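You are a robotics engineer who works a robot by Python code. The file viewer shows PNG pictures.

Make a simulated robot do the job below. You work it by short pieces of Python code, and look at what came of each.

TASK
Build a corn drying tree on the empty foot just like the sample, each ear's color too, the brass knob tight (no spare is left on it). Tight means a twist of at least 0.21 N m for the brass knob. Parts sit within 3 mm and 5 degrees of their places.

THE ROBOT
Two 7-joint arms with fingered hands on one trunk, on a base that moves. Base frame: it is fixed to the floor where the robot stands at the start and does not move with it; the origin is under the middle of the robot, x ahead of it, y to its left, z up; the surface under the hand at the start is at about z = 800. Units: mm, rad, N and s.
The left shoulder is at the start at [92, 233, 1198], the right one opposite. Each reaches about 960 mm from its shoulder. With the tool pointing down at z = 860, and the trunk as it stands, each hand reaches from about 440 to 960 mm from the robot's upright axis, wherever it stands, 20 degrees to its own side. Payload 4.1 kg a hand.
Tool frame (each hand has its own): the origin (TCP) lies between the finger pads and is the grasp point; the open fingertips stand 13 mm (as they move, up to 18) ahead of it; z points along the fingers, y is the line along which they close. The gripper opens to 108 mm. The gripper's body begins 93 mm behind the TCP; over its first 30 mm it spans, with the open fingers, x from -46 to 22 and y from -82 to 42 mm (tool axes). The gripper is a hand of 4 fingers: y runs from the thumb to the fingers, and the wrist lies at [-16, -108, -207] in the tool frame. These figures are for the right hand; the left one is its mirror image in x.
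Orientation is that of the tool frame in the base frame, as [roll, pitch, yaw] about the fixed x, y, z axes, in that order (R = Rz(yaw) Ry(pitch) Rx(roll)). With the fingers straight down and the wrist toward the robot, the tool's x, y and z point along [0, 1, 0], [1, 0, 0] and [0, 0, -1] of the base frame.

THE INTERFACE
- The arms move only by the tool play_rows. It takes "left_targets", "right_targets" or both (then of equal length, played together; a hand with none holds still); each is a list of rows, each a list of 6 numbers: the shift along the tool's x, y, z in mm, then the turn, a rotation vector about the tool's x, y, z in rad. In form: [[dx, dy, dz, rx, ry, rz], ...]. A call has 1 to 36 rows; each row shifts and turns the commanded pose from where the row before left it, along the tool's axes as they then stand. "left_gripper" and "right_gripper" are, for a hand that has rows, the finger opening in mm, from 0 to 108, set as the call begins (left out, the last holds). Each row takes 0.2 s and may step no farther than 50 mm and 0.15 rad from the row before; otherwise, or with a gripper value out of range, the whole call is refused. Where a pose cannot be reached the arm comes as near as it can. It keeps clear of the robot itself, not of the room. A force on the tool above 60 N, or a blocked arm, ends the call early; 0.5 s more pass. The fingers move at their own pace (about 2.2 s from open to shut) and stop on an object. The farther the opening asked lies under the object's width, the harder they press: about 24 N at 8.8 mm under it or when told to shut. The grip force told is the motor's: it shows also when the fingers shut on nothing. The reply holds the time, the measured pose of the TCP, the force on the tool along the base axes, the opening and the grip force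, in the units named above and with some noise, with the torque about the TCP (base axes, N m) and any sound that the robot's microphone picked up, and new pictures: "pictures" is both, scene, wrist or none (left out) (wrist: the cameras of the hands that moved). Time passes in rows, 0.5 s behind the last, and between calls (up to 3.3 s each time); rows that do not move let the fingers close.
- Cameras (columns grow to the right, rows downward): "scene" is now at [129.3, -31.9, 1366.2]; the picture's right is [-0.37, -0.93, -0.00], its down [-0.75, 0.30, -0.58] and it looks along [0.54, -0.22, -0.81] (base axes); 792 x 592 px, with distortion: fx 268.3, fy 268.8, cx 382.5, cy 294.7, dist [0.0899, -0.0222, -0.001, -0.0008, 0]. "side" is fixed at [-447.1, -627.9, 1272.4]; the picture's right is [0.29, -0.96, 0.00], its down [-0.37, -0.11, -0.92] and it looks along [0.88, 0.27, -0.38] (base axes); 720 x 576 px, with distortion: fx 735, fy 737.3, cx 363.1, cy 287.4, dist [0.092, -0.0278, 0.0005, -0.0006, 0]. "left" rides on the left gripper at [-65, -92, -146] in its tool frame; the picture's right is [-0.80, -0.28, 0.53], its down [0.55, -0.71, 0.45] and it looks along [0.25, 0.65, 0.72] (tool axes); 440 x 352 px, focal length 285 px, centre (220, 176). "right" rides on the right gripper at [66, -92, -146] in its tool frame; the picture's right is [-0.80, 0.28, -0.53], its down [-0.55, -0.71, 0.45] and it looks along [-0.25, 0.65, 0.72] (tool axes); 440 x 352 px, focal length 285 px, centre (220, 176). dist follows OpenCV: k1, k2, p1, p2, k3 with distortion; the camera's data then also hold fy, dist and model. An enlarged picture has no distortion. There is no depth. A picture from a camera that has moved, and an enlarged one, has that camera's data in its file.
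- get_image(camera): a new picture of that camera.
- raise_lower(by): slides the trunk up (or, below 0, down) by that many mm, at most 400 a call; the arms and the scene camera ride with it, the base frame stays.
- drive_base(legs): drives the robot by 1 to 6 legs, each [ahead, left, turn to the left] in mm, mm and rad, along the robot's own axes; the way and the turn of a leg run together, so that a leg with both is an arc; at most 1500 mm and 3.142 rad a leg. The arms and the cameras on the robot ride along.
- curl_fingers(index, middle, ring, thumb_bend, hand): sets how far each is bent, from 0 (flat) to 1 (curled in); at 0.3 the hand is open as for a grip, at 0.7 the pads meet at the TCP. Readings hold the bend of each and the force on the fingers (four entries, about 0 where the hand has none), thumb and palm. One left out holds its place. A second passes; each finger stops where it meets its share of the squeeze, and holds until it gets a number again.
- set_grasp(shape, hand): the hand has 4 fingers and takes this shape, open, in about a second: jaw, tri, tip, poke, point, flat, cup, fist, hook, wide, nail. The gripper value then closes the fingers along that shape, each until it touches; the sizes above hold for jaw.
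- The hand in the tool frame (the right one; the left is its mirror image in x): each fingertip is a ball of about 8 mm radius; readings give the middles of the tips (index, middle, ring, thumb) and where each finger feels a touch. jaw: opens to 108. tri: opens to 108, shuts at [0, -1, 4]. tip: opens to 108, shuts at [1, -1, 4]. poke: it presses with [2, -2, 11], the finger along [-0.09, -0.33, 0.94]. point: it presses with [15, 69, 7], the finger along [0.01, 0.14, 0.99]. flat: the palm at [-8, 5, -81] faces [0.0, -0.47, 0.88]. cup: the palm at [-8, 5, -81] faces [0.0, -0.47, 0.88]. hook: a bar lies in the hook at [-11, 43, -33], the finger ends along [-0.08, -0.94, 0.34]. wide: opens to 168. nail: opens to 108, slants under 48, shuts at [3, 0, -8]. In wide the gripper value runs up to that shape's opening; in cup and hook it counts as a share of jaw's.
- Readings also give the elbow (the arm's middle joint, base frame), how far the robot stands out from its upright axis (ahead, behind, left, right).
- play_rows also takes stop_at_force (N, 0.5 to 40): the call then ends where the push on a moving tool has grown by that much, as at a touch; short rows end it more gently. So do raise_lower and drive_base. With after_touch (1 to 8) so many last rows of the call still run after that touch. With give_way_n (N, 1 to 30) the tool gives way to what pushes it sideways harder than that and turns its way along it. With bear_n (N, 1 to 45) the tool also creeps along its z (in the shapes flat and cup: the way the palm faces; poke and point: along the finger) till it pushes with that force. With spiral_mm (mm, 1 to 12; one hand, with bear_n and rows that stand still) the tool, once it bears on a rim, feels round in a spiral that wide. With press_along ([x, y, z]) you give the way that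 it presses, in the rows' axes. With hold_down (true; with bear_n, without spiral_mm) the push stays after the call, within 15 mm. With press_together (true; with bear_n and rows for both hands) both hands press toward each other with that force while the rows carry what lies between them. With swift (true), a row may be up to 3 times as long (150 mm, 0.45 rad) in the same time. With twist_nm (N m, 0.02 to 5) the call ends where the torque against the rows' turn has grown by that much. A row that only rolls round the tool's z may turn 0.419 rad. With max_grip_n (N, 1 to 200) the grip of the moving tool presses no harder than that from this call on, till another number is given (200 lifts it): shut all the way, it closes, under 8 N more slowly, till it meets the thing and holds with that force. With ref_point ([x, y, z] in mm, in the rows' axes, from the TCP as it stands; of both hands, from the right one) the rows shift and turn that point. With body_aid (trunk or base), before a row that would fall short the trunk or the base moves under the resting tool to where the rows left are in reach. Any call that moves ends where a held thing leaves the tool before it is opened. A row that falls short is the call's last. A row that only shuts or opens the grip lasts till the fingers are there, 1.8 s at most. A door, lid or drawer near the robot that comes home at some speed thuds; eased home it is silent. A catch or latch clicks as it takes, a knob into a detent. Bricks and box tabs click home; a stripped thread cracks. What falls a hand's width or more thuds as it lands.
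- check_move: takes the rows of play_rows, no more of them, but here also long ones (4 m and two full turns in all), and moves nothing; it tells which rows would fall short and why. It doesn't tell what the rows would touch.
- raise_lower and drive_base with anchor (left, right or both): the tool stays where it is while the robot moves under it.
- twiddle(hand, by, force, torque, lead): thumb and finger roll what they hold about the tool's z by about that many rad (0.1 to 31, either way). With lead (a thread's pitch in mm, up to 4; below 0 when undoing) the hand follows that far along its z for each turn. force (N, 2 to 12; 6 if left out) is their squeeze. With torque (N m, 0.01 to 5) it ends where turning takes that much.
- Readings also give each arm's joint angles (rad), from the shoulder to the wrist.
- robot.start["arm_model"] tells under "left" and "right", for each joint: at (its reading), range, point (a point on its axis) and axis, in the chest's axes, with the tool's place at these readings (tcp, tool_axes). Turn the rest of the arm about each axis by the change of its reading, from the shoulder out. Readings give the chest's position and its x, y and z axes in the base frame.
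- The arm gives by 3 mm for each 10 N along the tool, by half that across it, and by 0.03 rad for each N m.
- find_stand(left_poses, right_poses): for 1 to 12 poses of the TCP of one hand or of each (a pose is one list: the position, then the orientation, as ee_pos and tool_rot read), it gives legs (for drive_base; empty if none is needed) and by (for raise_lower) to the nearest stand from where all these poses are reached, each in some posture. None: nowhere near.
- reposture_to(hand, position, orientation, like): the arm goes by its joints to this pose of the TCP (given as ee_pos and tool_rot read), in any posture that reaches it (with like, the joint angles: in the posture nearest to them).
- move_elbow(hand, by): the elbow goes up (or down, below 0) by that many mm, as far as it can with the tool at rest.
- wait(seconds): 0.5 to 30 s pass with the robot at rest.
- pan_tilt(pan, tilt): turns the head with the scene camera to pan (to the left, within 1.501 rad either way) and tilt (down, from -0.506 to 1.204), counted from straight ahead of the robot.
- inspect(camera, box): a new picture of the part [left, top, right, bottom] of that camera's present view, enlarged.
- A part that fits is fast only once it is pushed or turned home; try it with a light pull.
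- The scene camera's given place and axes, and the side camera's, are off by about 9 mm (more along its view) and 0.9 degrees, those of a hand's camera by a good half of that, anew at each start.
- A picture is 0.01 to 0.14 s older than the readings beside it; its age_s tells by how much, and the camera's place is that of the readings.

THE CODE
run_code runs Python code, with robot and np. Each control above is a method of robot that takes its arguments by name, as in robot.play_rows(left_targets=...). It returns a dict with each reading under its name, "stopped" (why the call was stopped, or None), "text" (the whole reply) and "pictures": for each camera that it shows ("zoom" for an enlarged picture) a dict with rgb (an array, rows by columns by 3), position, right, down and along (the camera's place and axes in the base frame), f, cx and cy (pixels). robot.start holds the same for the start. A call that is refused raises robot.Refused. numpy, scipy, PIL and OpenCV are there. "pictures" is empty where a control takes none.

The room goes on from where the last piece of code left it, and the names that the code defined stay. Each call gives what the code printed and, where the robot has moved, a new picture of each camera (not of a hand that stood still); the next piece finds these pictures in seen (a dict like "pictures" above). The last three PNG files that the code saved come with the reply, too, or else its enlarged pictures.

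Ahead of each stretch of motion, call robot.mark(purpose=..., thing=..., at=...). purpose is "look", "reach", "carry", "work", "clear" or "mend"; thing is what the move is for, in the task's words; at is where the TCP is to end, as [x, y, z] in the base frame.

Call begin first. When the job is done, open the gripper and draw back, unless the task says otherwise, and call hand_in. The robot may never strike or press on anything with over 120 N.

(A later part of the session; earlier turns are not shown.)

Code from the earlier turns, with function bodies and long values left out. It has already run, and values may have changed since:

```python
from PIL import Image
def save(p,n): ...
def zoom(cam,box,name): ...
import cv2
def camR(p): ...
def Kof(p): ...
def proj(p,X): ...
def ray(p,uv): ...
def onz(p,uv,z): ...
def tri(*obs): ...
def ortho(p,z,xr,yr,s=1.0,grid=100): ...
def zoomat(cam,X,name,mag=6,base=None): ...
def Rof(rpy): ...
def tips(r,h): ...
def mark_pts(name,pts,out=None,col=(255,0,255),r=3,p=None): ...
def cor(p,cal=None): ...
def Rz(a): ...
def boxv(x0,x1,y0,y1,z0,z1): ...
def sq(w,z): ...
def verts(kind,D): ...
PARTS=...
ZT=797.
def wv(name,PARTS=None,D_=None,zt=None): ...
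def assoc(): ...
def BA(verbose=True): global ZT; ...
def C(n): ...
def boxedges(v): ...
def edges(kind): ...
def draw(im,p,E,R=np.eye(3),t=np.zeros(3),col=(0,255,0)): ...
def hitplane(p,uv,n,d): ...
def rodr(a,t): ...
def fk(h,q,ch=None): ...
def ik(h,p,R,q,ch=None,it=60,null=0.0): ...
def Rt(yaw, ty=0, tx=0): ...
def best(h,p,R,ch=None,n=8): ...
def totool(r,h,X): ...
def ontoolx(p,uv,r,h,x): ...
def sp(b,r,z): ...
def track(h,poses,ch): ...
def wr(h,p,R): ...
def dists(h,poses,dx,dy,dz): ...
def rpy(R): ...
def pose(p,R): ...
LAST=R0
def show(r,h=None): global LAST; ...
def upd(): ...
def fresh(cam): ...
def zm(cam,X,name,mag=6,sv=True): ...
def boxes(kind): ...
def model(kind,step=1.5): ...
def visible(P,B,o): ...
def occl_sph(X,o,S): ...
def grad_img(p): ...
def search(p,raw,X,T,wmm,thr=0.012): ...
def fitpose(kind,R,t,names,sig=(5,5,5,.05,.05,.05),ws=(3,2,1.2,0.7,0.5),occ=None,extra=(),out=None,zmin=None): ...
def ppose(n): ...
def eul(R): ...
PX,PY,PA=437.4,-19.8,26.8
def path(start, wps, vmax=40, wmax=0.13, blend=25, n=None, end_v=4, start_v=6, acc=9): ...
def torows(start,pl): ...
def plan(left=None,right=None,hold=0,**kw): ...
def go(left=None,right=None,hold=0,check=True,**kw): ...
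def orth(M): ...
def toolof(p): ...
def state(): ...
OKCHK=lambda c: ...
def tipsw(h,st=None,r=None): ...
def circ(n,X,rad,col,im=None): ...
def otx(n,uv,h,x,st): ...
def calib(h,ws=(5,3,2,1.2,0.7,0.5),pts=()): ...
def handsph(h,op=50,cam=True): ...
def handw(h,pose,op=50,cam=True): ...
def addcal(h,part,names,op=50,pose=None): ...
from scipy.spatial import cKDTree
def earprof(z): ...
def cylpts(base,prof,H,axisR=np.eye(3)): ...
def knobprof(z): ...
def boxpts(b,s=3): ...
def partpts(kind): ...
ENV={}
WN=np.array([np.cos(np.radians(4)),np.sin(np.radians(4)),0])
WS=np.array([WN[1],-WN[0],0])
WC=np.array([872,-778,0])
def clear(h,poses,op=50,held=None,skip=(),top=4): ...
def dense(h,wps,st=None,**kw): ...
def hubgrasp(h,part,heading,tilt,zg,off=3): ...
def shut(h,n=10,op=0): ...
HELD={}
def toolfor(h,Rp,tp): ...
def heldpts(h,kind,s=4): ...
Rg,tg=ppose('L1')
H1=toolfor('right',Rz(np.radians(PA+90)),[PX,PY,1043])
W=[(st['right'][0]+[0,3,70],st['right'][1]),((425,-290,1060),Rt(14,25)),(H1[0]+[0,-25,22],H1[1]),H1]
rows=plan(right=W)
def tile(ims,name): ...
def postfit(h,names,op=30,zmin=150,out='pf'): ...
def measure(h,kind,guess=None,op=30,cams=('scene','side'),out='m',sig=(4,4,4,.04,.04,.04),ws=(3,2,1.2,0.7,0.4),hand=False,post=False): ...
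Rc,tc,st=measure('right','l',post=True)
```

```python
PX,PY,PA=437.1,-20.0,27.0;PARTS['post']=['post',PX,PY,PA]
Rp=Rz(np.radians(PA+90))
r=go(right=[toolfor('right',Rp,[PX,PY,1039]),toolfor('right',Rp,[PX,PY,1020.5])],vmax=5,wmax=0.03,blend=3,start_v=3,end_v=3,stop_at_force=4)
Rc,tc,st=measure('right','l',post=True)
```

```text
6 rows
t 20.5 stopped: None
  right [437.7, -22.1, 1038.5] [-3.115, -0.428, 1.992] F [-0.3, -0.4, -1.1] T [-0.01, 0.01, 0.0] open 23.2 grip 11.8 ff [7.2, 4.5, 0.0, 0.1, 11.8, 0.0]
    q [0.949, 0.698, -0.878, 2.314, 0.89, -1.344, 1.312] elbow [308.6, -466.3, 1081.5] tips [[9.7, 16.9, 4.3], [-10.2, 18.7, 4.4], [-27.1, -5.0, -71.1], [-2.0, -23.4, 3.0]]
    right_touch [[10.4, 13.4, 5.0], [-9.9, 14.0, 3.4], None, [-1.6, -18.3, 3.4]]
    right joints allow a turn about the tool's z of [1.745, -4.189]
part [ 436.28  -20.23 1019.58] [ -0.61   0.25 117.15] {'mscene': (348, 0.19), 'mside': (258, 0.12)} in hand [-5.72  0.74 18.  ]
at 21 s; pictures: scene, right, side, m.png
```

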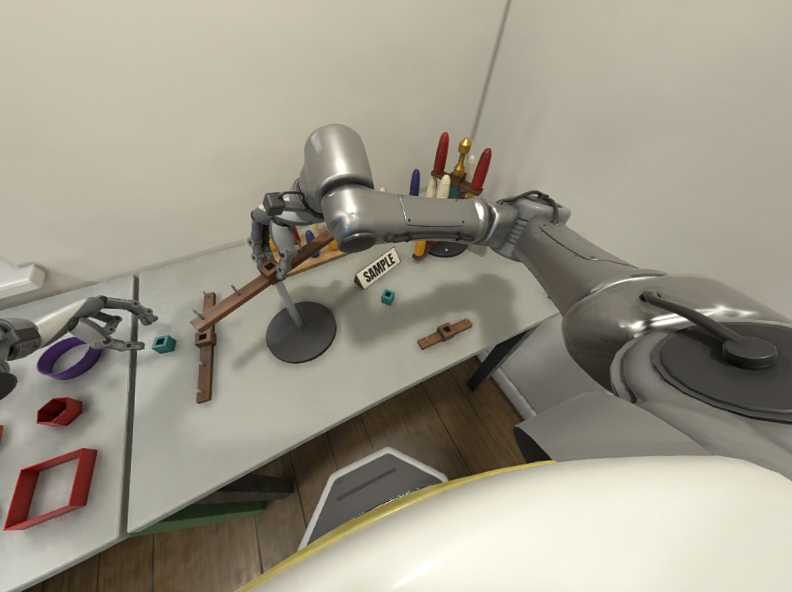

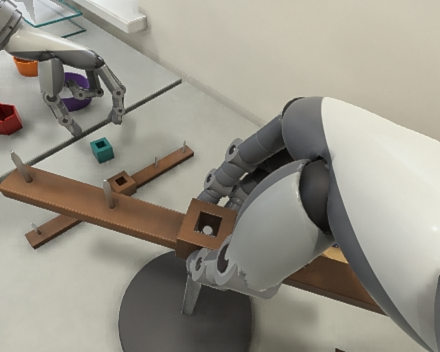

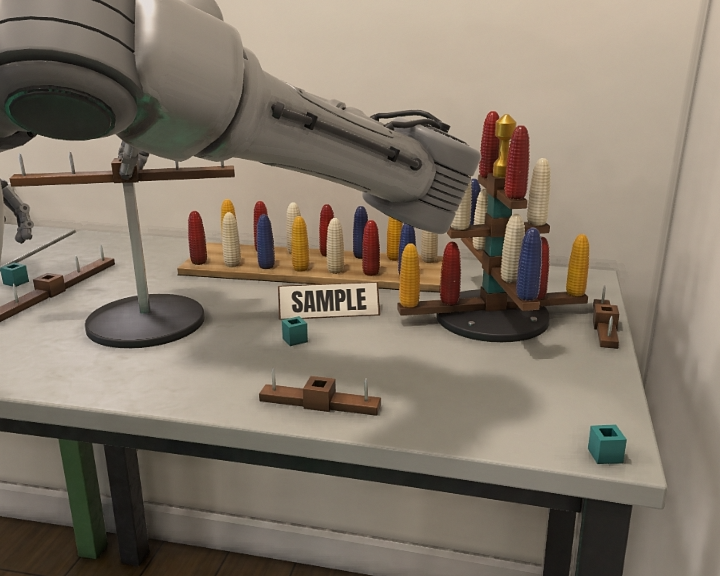

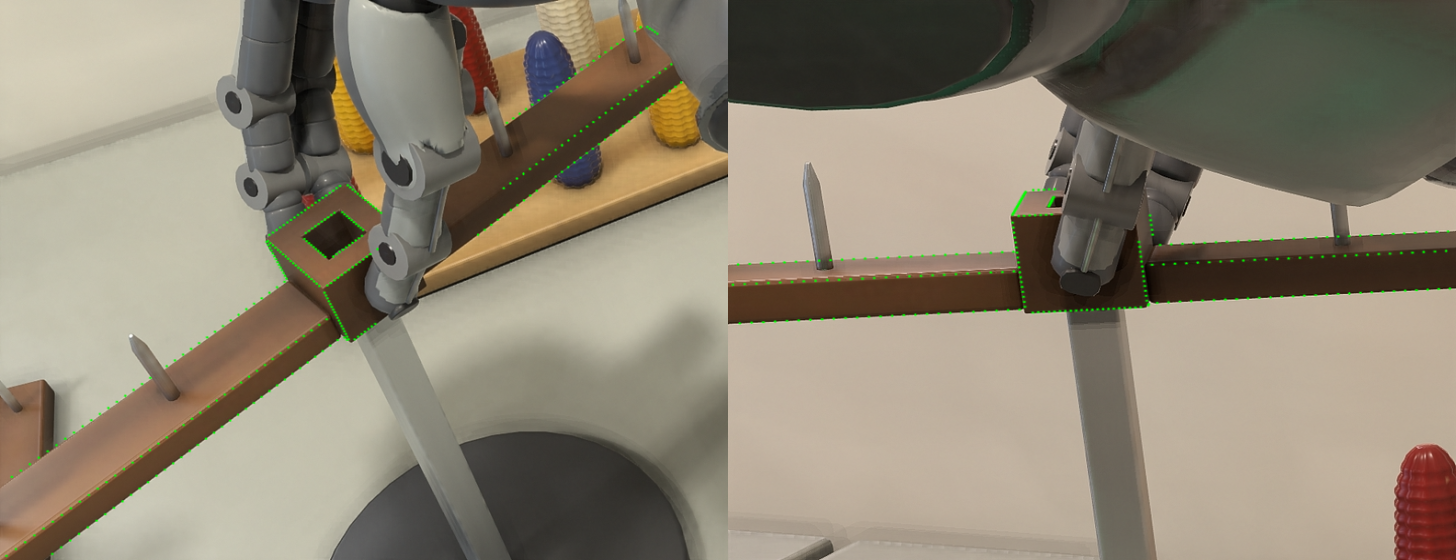

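```python
r=go(right=[toolfor('right',Rp,[PX-0.2,PY,1018.5]),toolfor('right',Rp,[PX-0.2,PY,985])],vmax=5,wmax=0.03,blend=1,start_v=1.5,end_v=4,acc=1,stop_at_force=4)
Rc,tc,st=measure('right','l',post=True)
```

```text
9 rows
t 22.8 stopped: None
  right [439.4, -21.7, 1003.2] [-3.104, -0.436, 1.983] F [1.2, -0.4, 0.1] T [0.01, -0.02, -0.01] open 22.9 grip 11.5 ff [7.8, 4.1, 0.1, 0.0, 11.3, 0.0]
    q [0.888, 0.682, -0.916, 2.285, 0.826, -1.304, 1.288] elbow [294.2, -464.7, 1063.5] tips [[9.7, 16.9, 4.3], [-9.7, 18.1, 4.2], [-27.1, -5.0, -71.1], [-2.0, -23.4, 3.0]]
    right_touch [[10.2, 13.0, 5.1], [-10.8, 13.1, 3.8], None, [-0.5, -17.7, 3.0]]
    right joints allow a turn about the tool's z of [1.745, -4.014]
part [437.41 -19.68 985.23] [  0.27   0.39 117.06] {'mscene': (327, 0.18), 'mside': (255, 0.1)} in hand [-5.07  0.05 18.43]
at 23 s; pictures: scene, right, side, m.png
```

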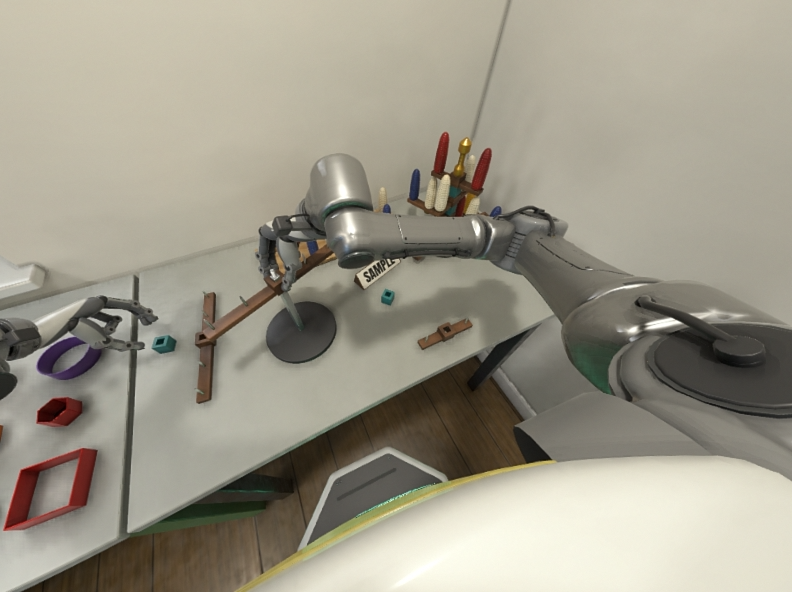

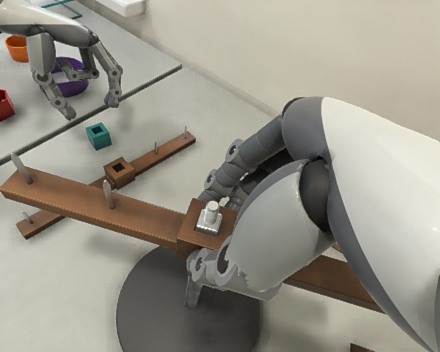

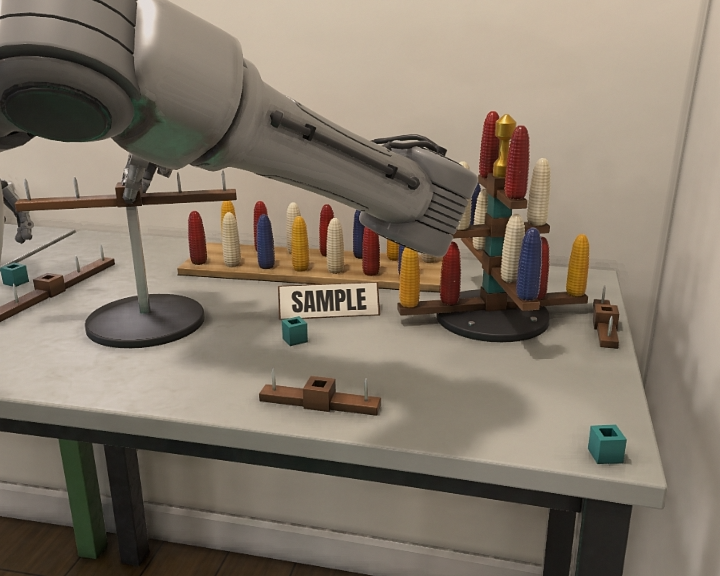

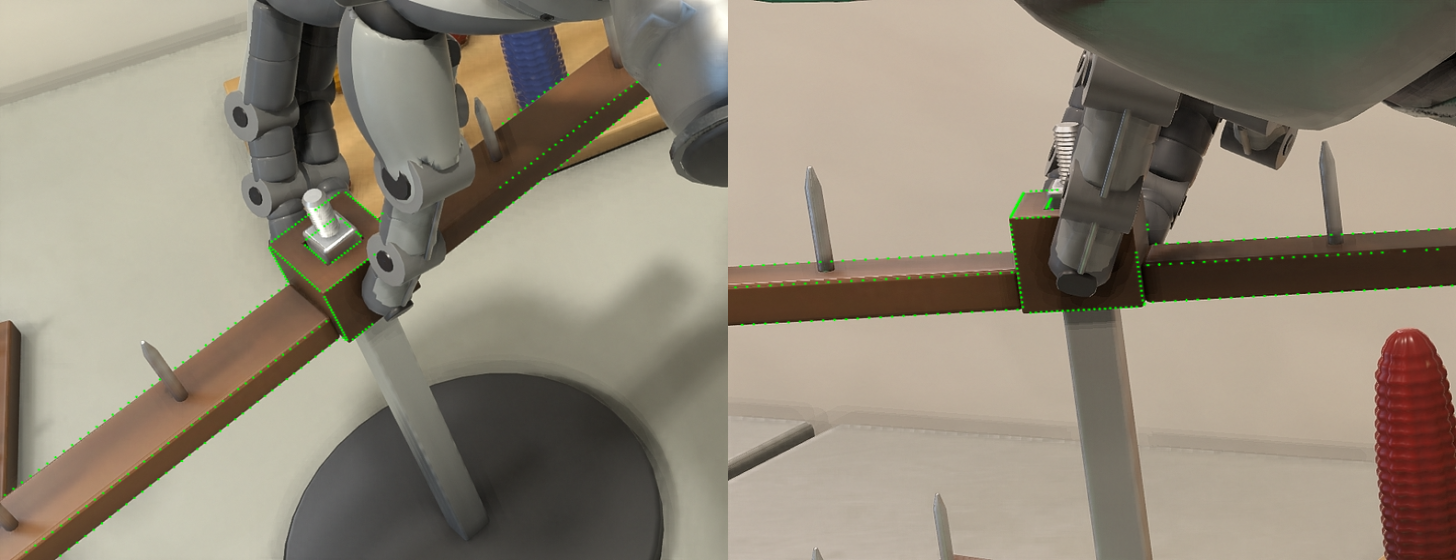

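```python
p,R=st['right']
r=go(right=[(p+[0,0,816.5-tc[2]],R)],vmax=12,start_v=8,end_v=2,acc=4,stop_at_force=5,hold=2)
Rc,tc,st=measure('right','l',post=True)
```

```text
18 rows
t 30.4 stopped: stopped in row 17 (right hand): the force on the tool changed by as much as was asked; the commanded pose now lies on the row's line, as far along as the tool got
  right [438.8, -22.5, 837.4] [-3.104, -0.436, 1.983] F [-0.2, 0.0, 1.2] T [0.01, -0.05, -0.01] open 24.0 grip 12.1 ff [7.6, 4.5, 0.0, 0.0, 12.7, 0.0]
    q [0.627, 0.602, -1.063, 2.059, 0.545, -1.047, 1.133] elbow [230.6, -458.5, 975.4] tips [[10.4, 16.8, 3.8], [-8.8, 18.0, 4.3], [-27.1, -5.0, -71.1], [-2.0, -23.4, 3.0]]
    right_touch [[10.1, 14.0, 3.8], [-10.4, 13.8, 3.7], None, [-1.6, -17.6, 2.5]]
    right joints allow a turn about the tool's z of [1.92, -0.698]
    stopped in row 17 (right hand) the force on the tool changed by as much as was asked; the commanded pose now lies on the row's line, as far along as the tool got
part [437.14 -19.99 819.21] [ -0.05   0.   117.65] {'mscene': (304, 0.13), 'mside': (258, 0.12)} in hand [-4.19 -0.64 17.91]
at 30 s; pictures: scene, right, side, m.png
```

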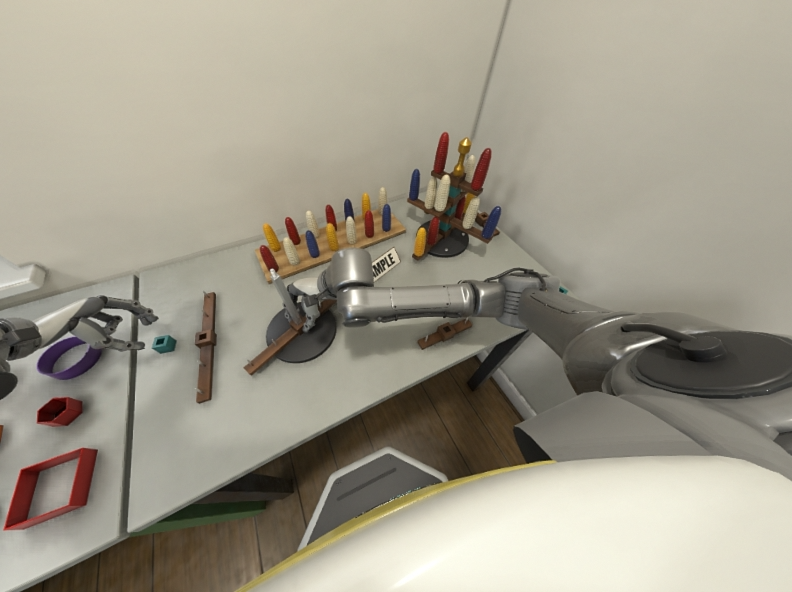

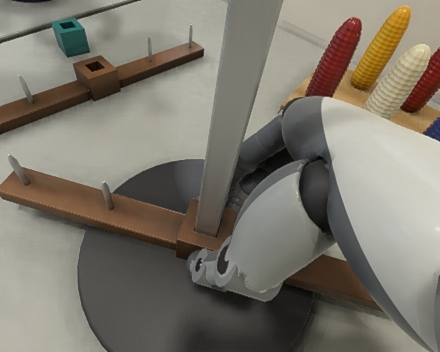

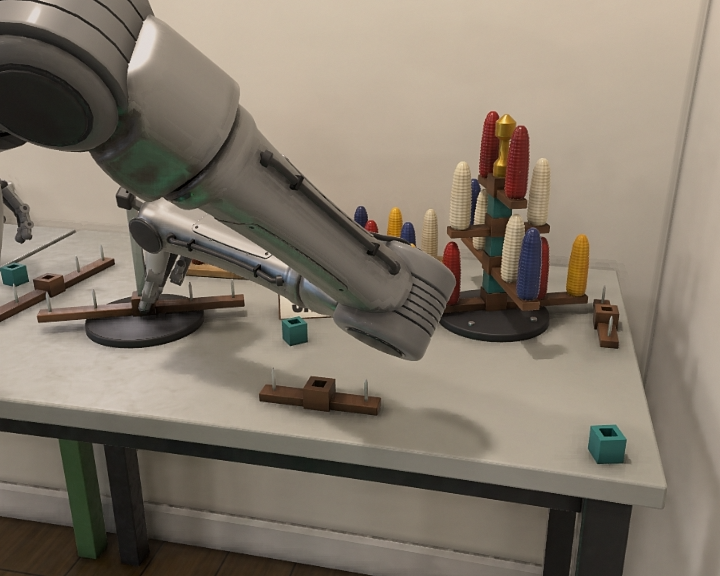

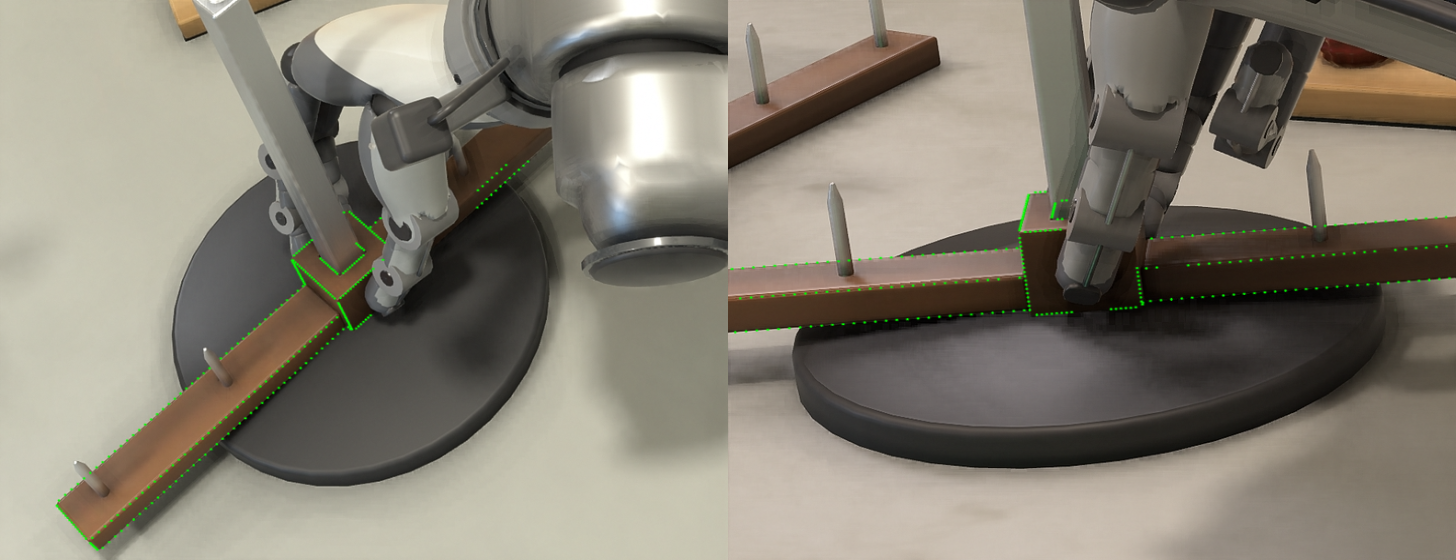

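```python
TREE={}
def addtree(name,kind,R,t): TREE[name]=(kind,R,np.array(t));ENV['T'+name]=partpts(kind)@R.T+t
addtree('bar1','l',Rz(np.radians(117.6)),[PX,PY,819.0])
LZ=[819.,877.,935.,993.]
def chest(): return np.array(LAST['chest position'])
def armpred(h,poses,q=None,ch=None):
    q=np.array(LAST[h+'_joint angles']) if q is None else q;out=[]
    for p,R in poses:
        q,e,mg,P=ik(h,p,R,q,chest() if ch is None else ch,15);out.append((q,e,mg,P))
    return out
def armclear(h,poses,skip=(),q=None,ch=None):
    A=armpred(h,poses,q,ch);T={k:cKDTree(v) for k,v in ENV.items() if k not in skip};res={}
    for i,(q,e,mg,P) in enumerate(A):
        s=np.linspace(0,1,10)[:,None];S=np.r_[np.c_[P[2]+s*(P[3]-P[2]),np.full(10,62)],np.c_[P[3]+s*(P[5]-P[3]),np.linspace(62,58,10)]]
        d={k:(t.query(S[:,:3],distance_upper_bound=250)[0]-S[:,3]).min() for k,t in T.items()}
        d['table']=(S[:,2]-S[:,3]).min()-ZT;d['rwall']=((WC-S[:,:3])@WS-S[:,3]).min();d['back']=((WC-S[:,:3])@WN-S[:,3]).min()
        for k,v in d.items():
            if v<res.get(k,(1e9,))[0]:res[k]=(round(float(v)),i)
    return sorted(res.items(),key=lambda x:x[1])[:3],'margin',round(min(a[2] for a in A),2),'err',round(max(a[1] for a in A),1),'end q',A[-1][0],'elbow',A[-1][3][3].round()
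def release(h,op=48):
    return robot.play_rows(**{h+'_targets':[[0.]*6],h+'_gripper':op})
def back(st,h,d): return (st[h][0]-d*st[h][1][:,2],st[h][1])
def up(G,d): return (G[0]+[0,0,d],G[1])
GA=hubgrasp('right','A',45,25,22.5);GC=hubgrasp('left','C',-10,-25,22.5)
GC=(GC[0]+1.5*GC[1][:,1],GC[1]);GA=(GA[0]+1.5*GA[1][:,1],GA[1])
WR=[back(st,'right',85),((450,-170,925),Rt(36,25)),up(GA,60)]
dd=dense('right',WR);print(clear('right',dd,48),armclear('right',dd[::2]))
print(clear('left',dense('left',[GC]),46))
robot.mark(purpose='clear',thing='long crossbar',at=WR[-1][0].tolist())
release('right',48)
r=go(right=WR,left=[GC])
```

```text
[(('hand', 'Tbar1'), (5.6, 1)), (('hand', 'post'), (7.9, 0)), (('hand', 'table'), (25.7, 0)), (('hand', 'A'), (39.8, 36))] ([('post', (82, 0)), ('sample', (84, 18)), ('S1', (88, 0))], 'margin', np.float64(0.31), 'err', np.float64(0.0), 'end q', array([ 0.65,  1.19, -0.87,  2.05,  1.59, -0.79,  0.13]), 'elbow', array([ 174., -614., 1124.]))
[(('hand', 'table'), (5.4, 6)), (('hand', 'C'), (6.2, 6)), (('hand', 'L2'), (54.8, 6)), (('hand', 'back'), (211.6, 6))]
11 rows
t 35.1 stopped: None
  left [516.8, 277.1, 822.5] [-3.138, 0.439, 1.4] F [0.2, -0.1, 0.2] T [0.02, -0.02, -0.02] open 46.3 grip 0.0 ff [0.0, 0.1, 0.0, 0.1, 0.1, 0.0]
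    q [0.642, 1.299, -1.162, 1.871, 1.065, -0.361, 0.862] elbow [149.2, 532.7, 1150.9] tips [[-9.1, 30.6, 4.8], [10.0, 29.5, 4.6], [26.7, -8.8, -60.5], [2.7, -31.2, 3.1]]
  right [447.5, -256.7, 881.2] [-3.14, -0.434, 2.357] F [-0.1, -1.1, -0.6] T [0.01, -0.03, 0.02] open 47.6 grip 0.0 ff [0.0, 0.0, 0.1, 0.0, 0.0, 0.0]
    q [0.642, 1.183, -0.873, 2.058, 1.573, -0.789, 0.143] elbow [169.7, -616.1, 1126.4] tips [[8.7, 31.6, 5.6], [-9.5, 31.6, 3.8], [-26.7, -7.5, -60.0], [-3.6, -31.9, 3.3]]
    left joints allow a turn about the tool's z of [0.0, -2.618]
    right joints allow a turn about the tool's z of [2.618, -3.142]
at 35 s; pictures: scene, right, left, side
```

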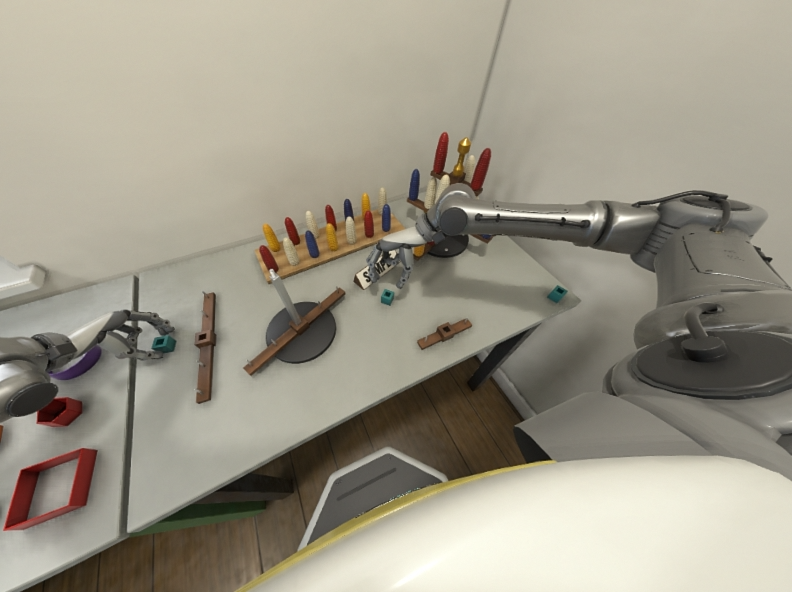

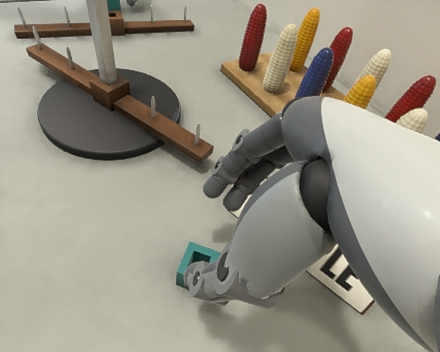

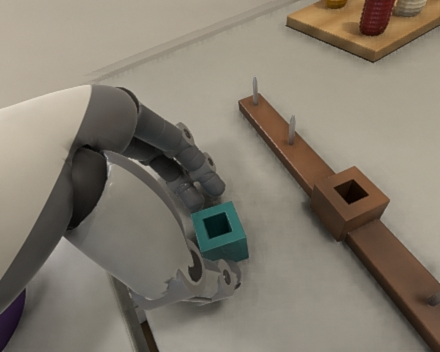

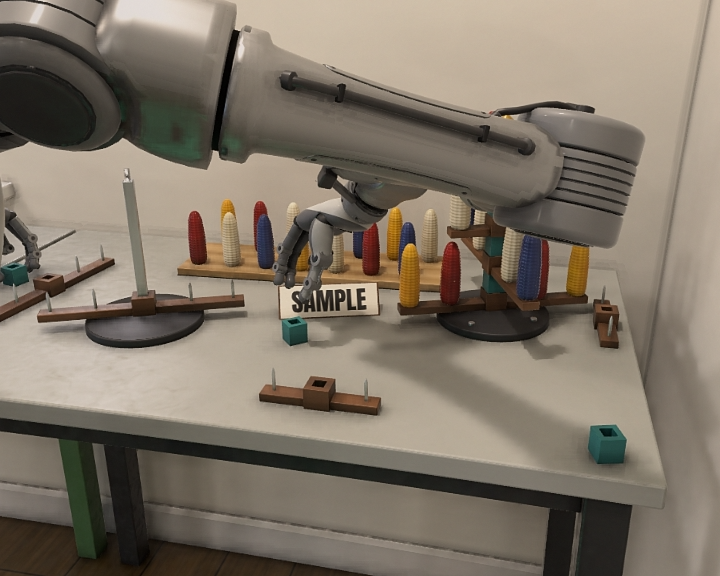

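```python
PA=27.3;PARTS['post']=['post',PX,PY,PA]
robot.mark(purpose='reach',thing='teal spacer',at=GC[0].tolist())
r=shut('left',10)
Rc,tc,st=measure('left','sp',ppose('C'),op=26,hand=True,out='m0')
del ENV['C']
Rp=Rz(np.radians(PA-90));H1=toolfor('left',Rp,[PX,PY,1043])
W=[up(st['left'],70),((470,110,1050),Rt(-45,-25)),(H1[0]+[3,15,18],H1[1]),H1]
dd=dense('left',W);print(clear('left',dd[3:],28,heldpts('left','sp')),armclear('left',dd[::2]))
dn=[toolfor('left',Rp,[PX,PY,z]) for z in np.arange(1040,846,-10)];print(clear('left',dn,28),armclear('left',dd[::2]+dn))
robot.mark(purpose='carry',thing='teal spacer',at=H1[0].tolist())
r=go(left=W)
Rc,tc,st=measure('left','sp',op=26,post=True)
```

```text
t 36.6 stopped: None
  left [516.8, 277.1, 822.6] [-3.138, 0.439, 1.4] F [-0.3, 0.7, 0.0] T [0.04, -0.01, 0.03] open 25.2 grip 10.2 ff [2.1, 2.6, 0.1, 0.1, 4.7, 0.0]
    q [0.642, 1.299, -1.162, 1.871, 1.065, -0.361, 0.862] elbow [147.4, 533.8, 1149.2] tips [[-9.5, 19.0, 4.1], [10.1, 18.8, 3.8], [27.5, -7.3, -61.0], [0.7, -20.6, 3.8]]
    left_mean force [0.1, -0.06, 0.06]
    left_touch [[-9.2, 12.8, 4.1], [10.5, 13.4, 3.8], None, [0.8, -14.8, 3.4]]
    right_mean force [0.19, -0.01, 0.03]
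    left joints allow a turn about the tool's z of [0.0, -2.618]
part [517.84 273.74 800.76] [ -0.01   0.02 -11.71] {'mscene': (170, 0.06), 'mside': (177, 0.09), 'mh': (133, 0.11)} in hand [ 7.19  1.61 20.64]
[(('held', 'post'), (7.5, 52)), (('hand', 'post'), (19.1, 52)), (('held', 'table'), (31.7, 0)), (('hand', 'table'), (36.3, 0))] ([('table', (153, 0)), ('back', (271, 26)), ('rwall', (877, 27))], 'margin', np.float64(0.38), 'err', np.float64(0.0), 'end q', array([ 1.29,  1.03, -1.08,  2.1 ,  1.83, -0.91,  0.35]), 'elbow', array([ 305.,  430., 1239.]))
[(('hand', 'post'), (5.3, 15)), (('hand', 'Tbar1'), (8.6, 19)), (('hand', 'table'), (54.1, 19)), (('hand', 'F0red'), (129.1, 19))] ([('post', (88, 47)), ('table', (153, 0)), ('Tbar1', (160, 47))], 'margin', np.float64(0.38), 'err', np.float64(0.0), 'end q', array([ 1.02,  0.88, -1.28,  1.98,  1.53, -0.72,  0.23]), 'elbow', array([ 299.,  412., 1127.]))
15 rows
t 40.9 stopped: None
  left [438.7, -18.5, 1064.0] [-3.141, 0.439, 0.51] F [-1.3, 0.0, -0.9] T [0.01, -0.03, 0.0] open 24.9 grip 10.0 ff [4.3, 4.5, 0.1, 0.0, 8.8, 0.1]
    q [1.265, 1.014, -1.082, 2.112, 1.78, -0.899, 0.37] elbow [304.3, 427.7, 1237.0] tips [[-9.0, 17.6, 4.3], [9.7, 18.7, 3.6], [27.2, -4.3, -70.8], [0.7, -20.6, 3.8]]
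    left_touch [[-9.3, 13.0, 3.6], [8.7, 12.8, 3.8], None, [1.1, -14.7, 3.4]]
    left joints allow a turn about the tool's z of [3.142, -3.316]
part [ 436.59  -18.79 1043.27] [ -0.11   0.98 -61.74] {'mscene': (178, 0.06), 'mside': (181, 0.12)} in hand [10.05 -1.48 19.78]
at 41 s; pictures: scene, left, side, m0.png, m.png
```

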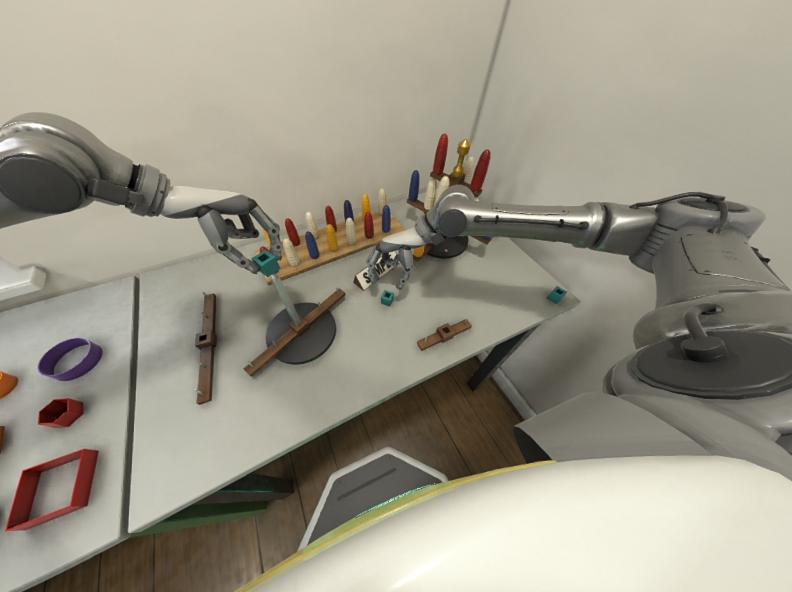

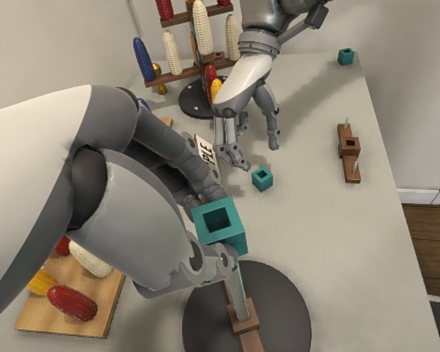

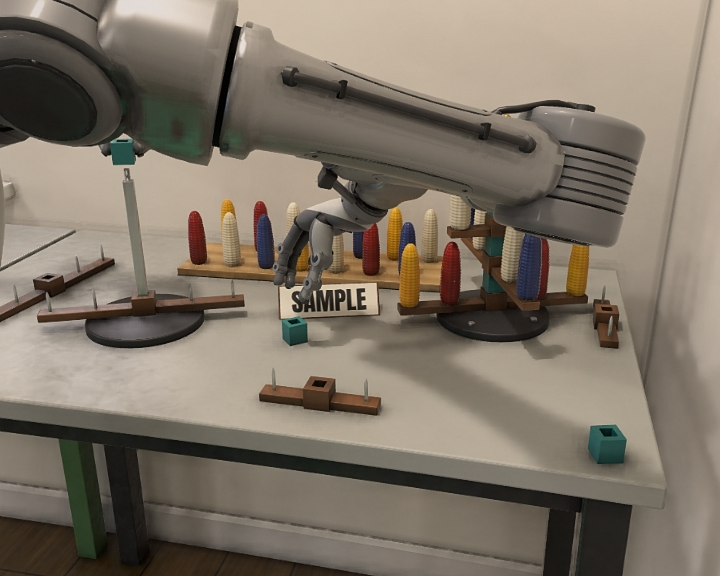

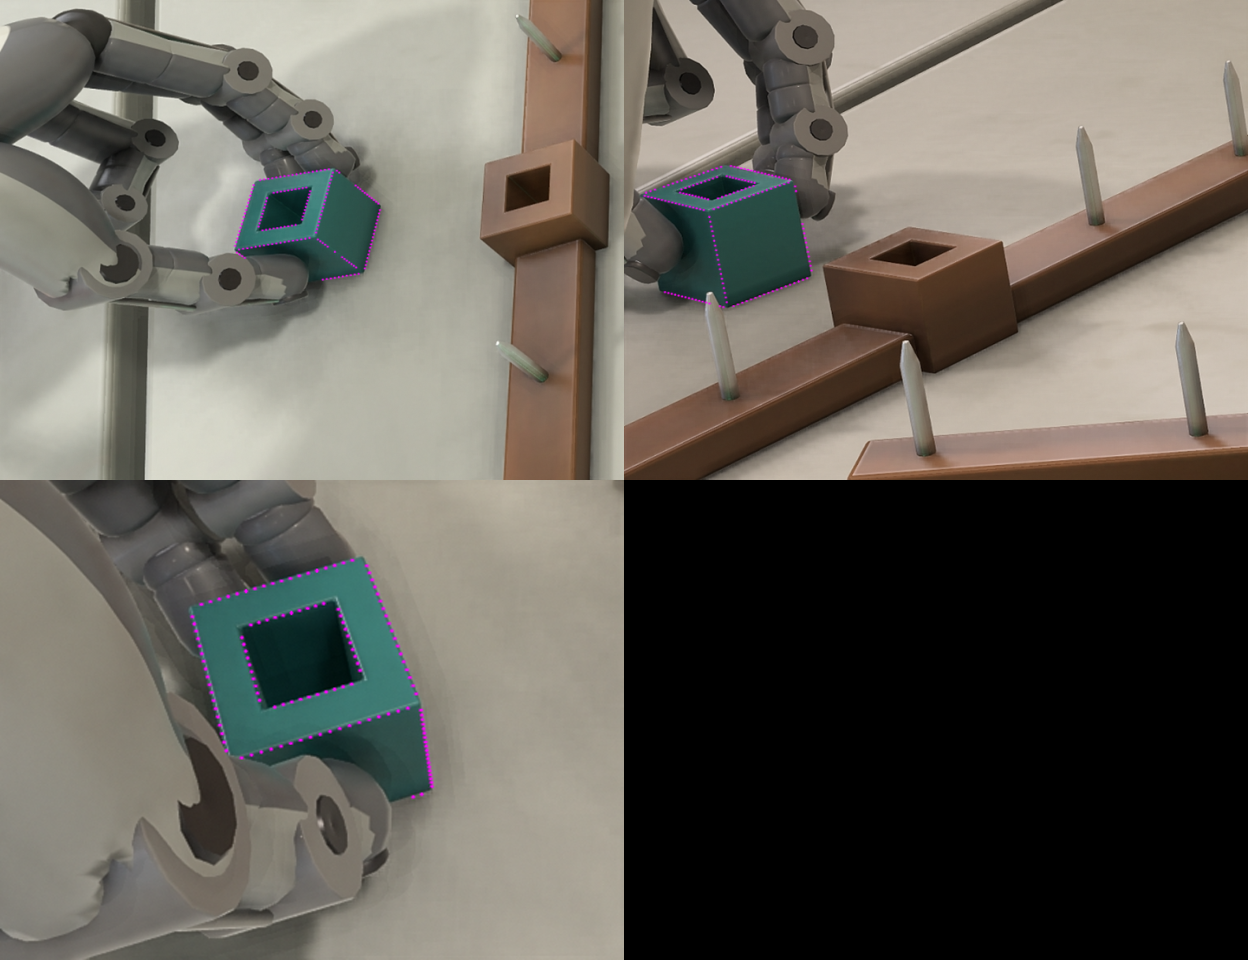

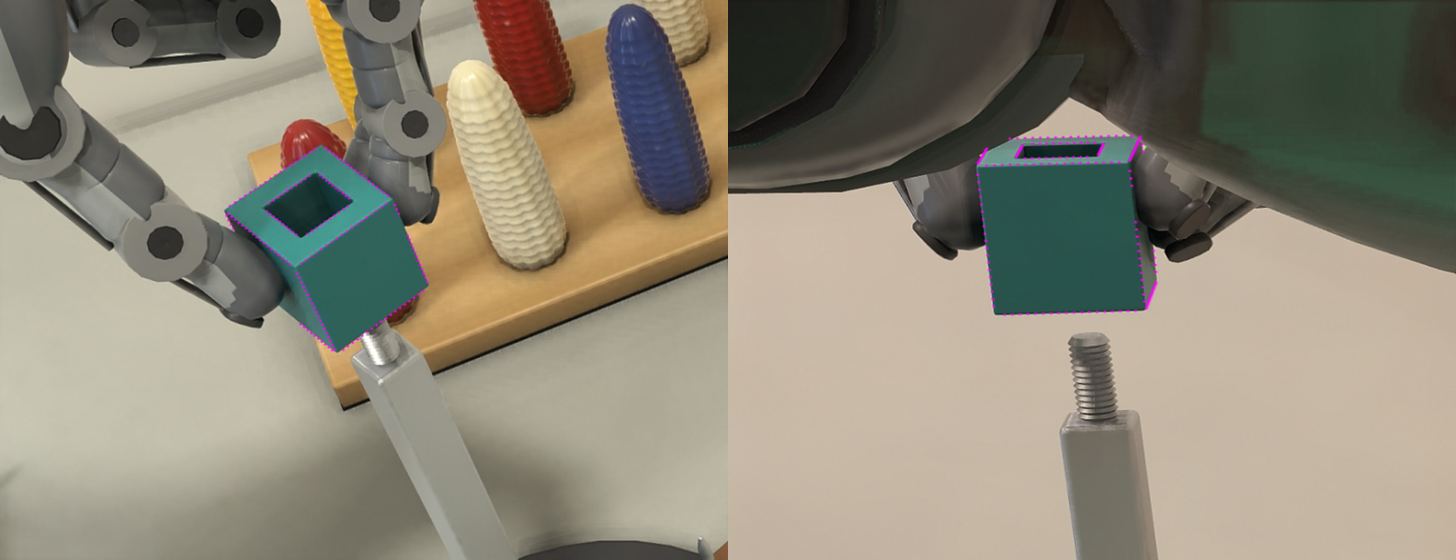

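```python
def postnow(h,op=30,zmin=150):
    R,t=ppose('post');st=state()
    Rc,tc,info=fitpose('post',R,t,['mscene','mside'],sig=(2,2,1,1e-4,1e-4,.003),ws=(2,1.2,0.7,0.4),occ=handw(h,st[h],op,False),zmin=zmin,out='pf');print('post',tc,info);return tc
tp=postnow('left')
zm('left',[744,-537,850],'kl',4)
print(C('mscene')['position'],C('cp')['position'],C('mscene')['along']-C('cp')['along'])
```

```text
post [437.24 -19.88 800.99] {'mscene': (96, 0.11), 'mside': (59, 0.17)}
[  57.7   -85.15 1417.31] [  57.5   -82.75 1413.62] [-0.  0. -0.]
at 41 s; pictures: pf.png, kl.png
```

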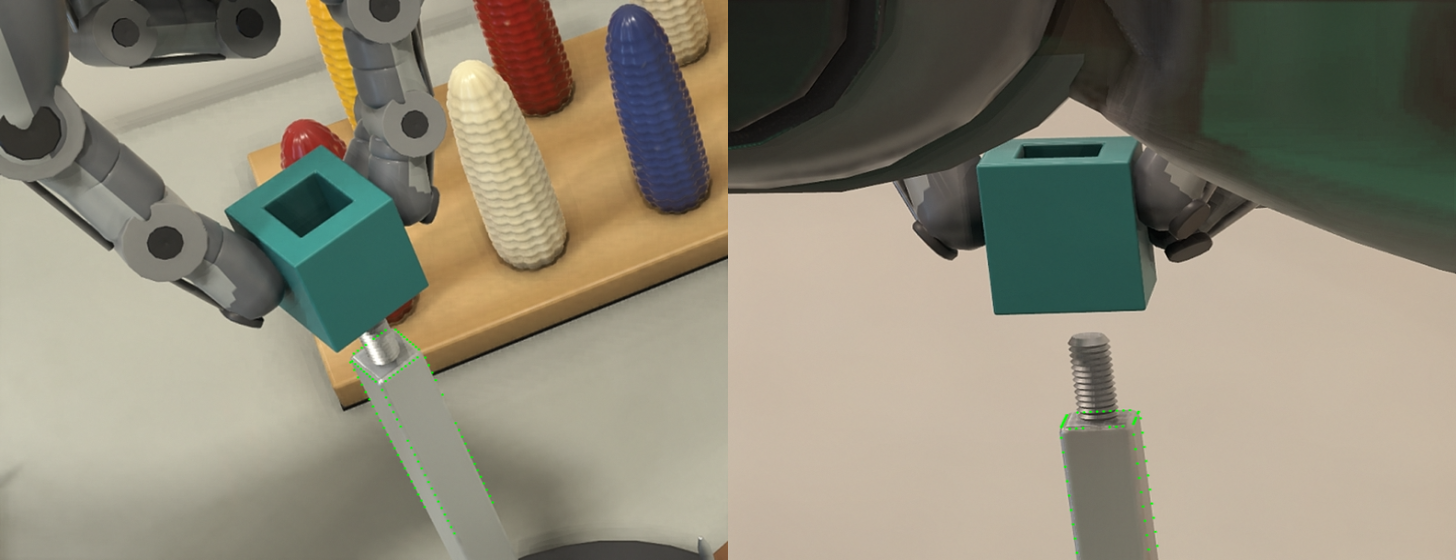

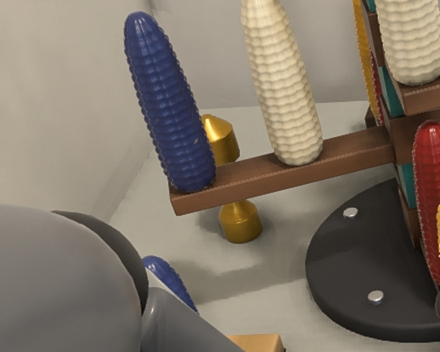

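```python
print('knob',tri((C('kl'),(243,230)),(C('k1'),(204,468))),onz(C('kl'),(243,230),800.5),onz(C('kl'),(208,115),885),onz(C('k1'),(204,468),800.5))
print('chk blue',proj(C('kl'),[721,-462,984]),proj(C('kl'),[[535,-495,819]]))
PX,PY=437.2,-19.9;PARTS['post']=['post',PX,PY,PA]
def thread(h,Rp,z1,z0=None,F=4):
    W=[toolfor(h,Rp,[PX,PY,1037 if z0 is None else z0]),toolfor(h,Rp,[PX,PY,z1])]
    return go(**{h:W},vmax=5,wmax=0.03,blend=2,start_v=3,end_v=4,acc=2,stop_at_force=F)
r=thread('left',Rp,990)
Rc,tc,st=measure('left','sp',op=26,post=True)
```

```text
knob (array([ 736.53, -530.63,  811.59]), [3.1, 3.1]) [ 749.59 -550.89  800.5 ] [ 746.23 -549.53  885.  ] [ 744.05 -537.59  800.5 ]
chk blue [[131.48  22.96]] [[534.36 261.79]]
11 rows
t 43.6 stopped: None
  left [438.4, -18.2, 1009.8] [3.123, 0.435, 0.485] F [1.6, -1.7, 0.0] T [-0.04, -0.04, -0.01] open 24.3 grip 10.0 ff [4.9, 5.4, 0.0, 0.0, 8.2, 0.1]
    q [1.196, 0.993, -1.143, 2.103, 1.709, -0.827, 0.311] elbow [300.4, 428.0, 1207.1] tips [[-10.7, 19.3, 3.7], [10.5, 19.3, 3.6], [27.2, -4.3, -70.8], [1.2, -20.3, 2.6]]
    left_touch [[-8.6, 14.0, 4.1], [9.6, 13.6, 4.2], None, [1.3, -13.6, 3.3]]
    left joints allow a turn about the tool's z of [3.142, -3.316]
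part [437.08 -19.34 989.53] [  0.36  -0.02 -62.78] {'mscene': (174, 0.07), 'mside': (184, 0.13)} in hand [ 9.81 -0.33 19.17]
at 44 s; pictures: scene, left, side, m.png
```

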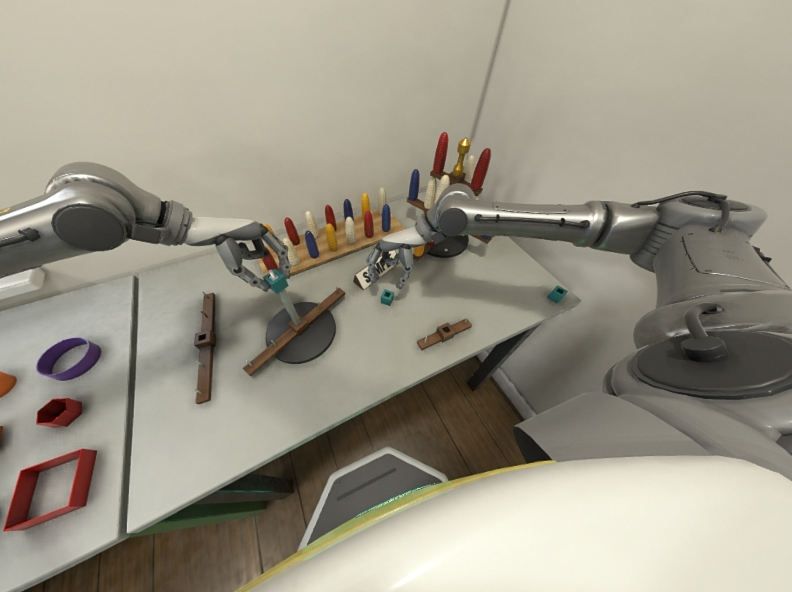

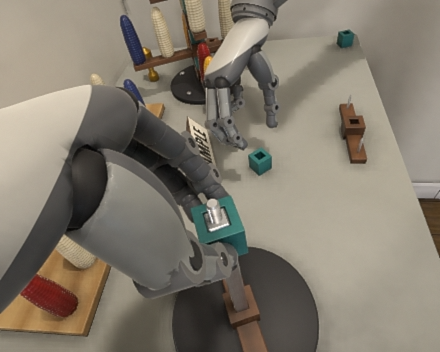

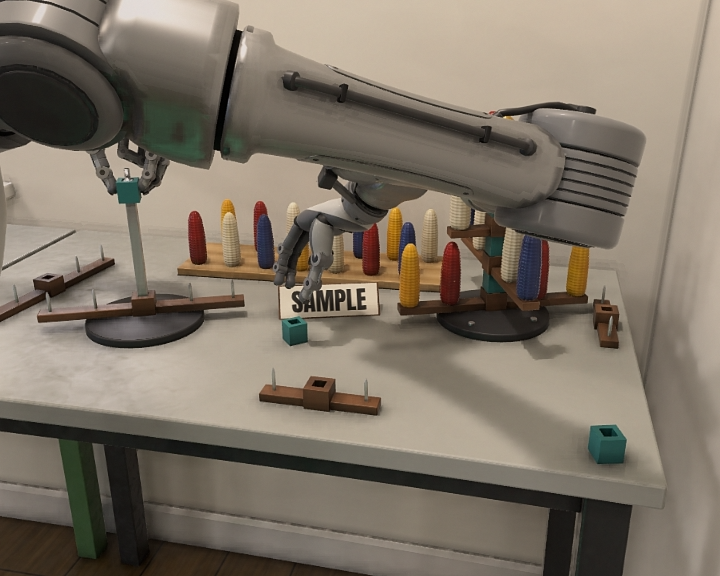

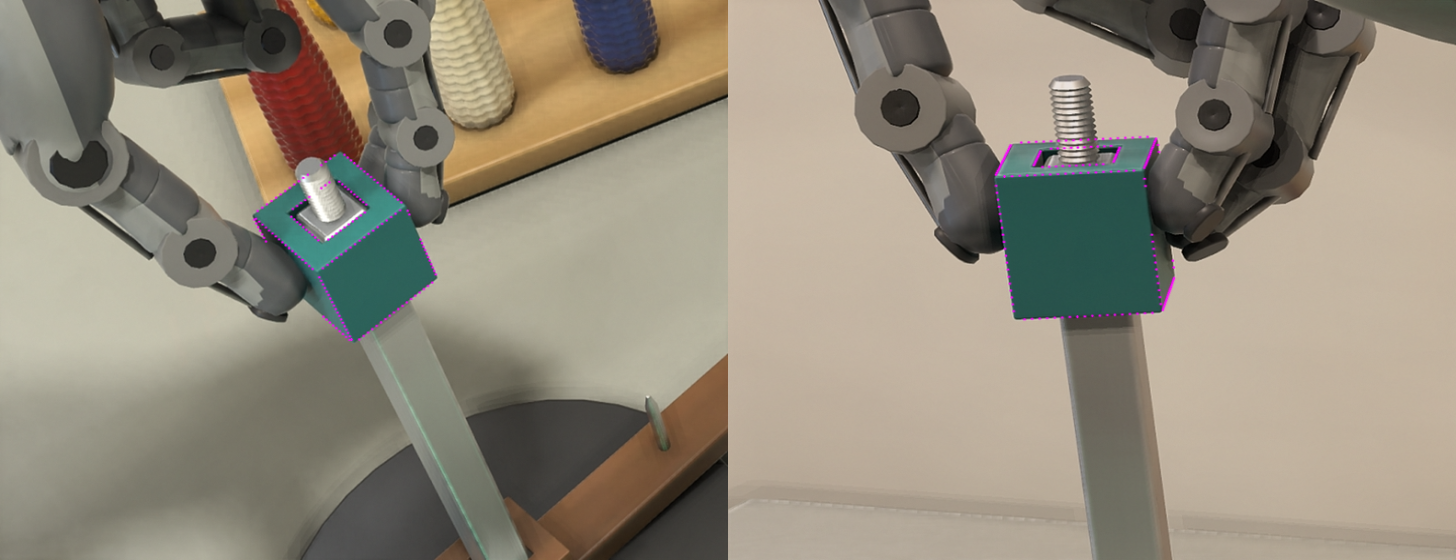

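```python
def slide(h,tc,z,d=(0,0),F=5):
    p,R=state()[h]
    return go(**{h:[(p+[d[0],d[1],-10],R),(p+[d[0],d[1],z-2.5-tc[2]],R)]},vmax=12,start_v=8,end_v=2,acc=4,blend=2,stop_at_force=F,hold=2)
r=slide('left',tc,847,(0.5,-0.8))
Rc,tc,st=measure('left','sp',op=26,post=True)
```

```text
16 rows
t 50.3 stopped: None
  left [438.9, -17.5, 867.4] [3.123, 0.435, 0.485] F [-1.1, 0.3, 4.6] T [0.03, 0.03, -0.02] open 24.2 grip 10.5 ff [4.2, 5.1, 0.0, 0.0, 8.9, 0.0]
    q [1.016, 0.88, -1.274, 1.969, 1.534, -0.7, 0.188] elbow [293.8, 410.4, 1126.7] tips [[-10.7, 19.3, 3.7], [8.6, 18.9, 3.9], [27.2, -4.3, -70.8], [1.0, -21.1, 2.9]]
    left_mean force [-0.78, -0.53, 4.68]
    left_touch [[-9.7, 13.2, 3.4], [8.8, 13.2, 4.3], None, [1.7, -15.0, 3.3]]
    right_mean force [0.06, -0.1, 0.14]
    left joints allow a turn about the tool's z of [3.142, -2.618]
part [437.25 -19.26 846.69] [  0.59  -0.06 -62.63] {'mscene': (152, 0.08), 'mside': (165, 0.11)} in hand [ 8.31  0.17 19.68]
at 50 s; pictures: scene, left, side, m.png
```

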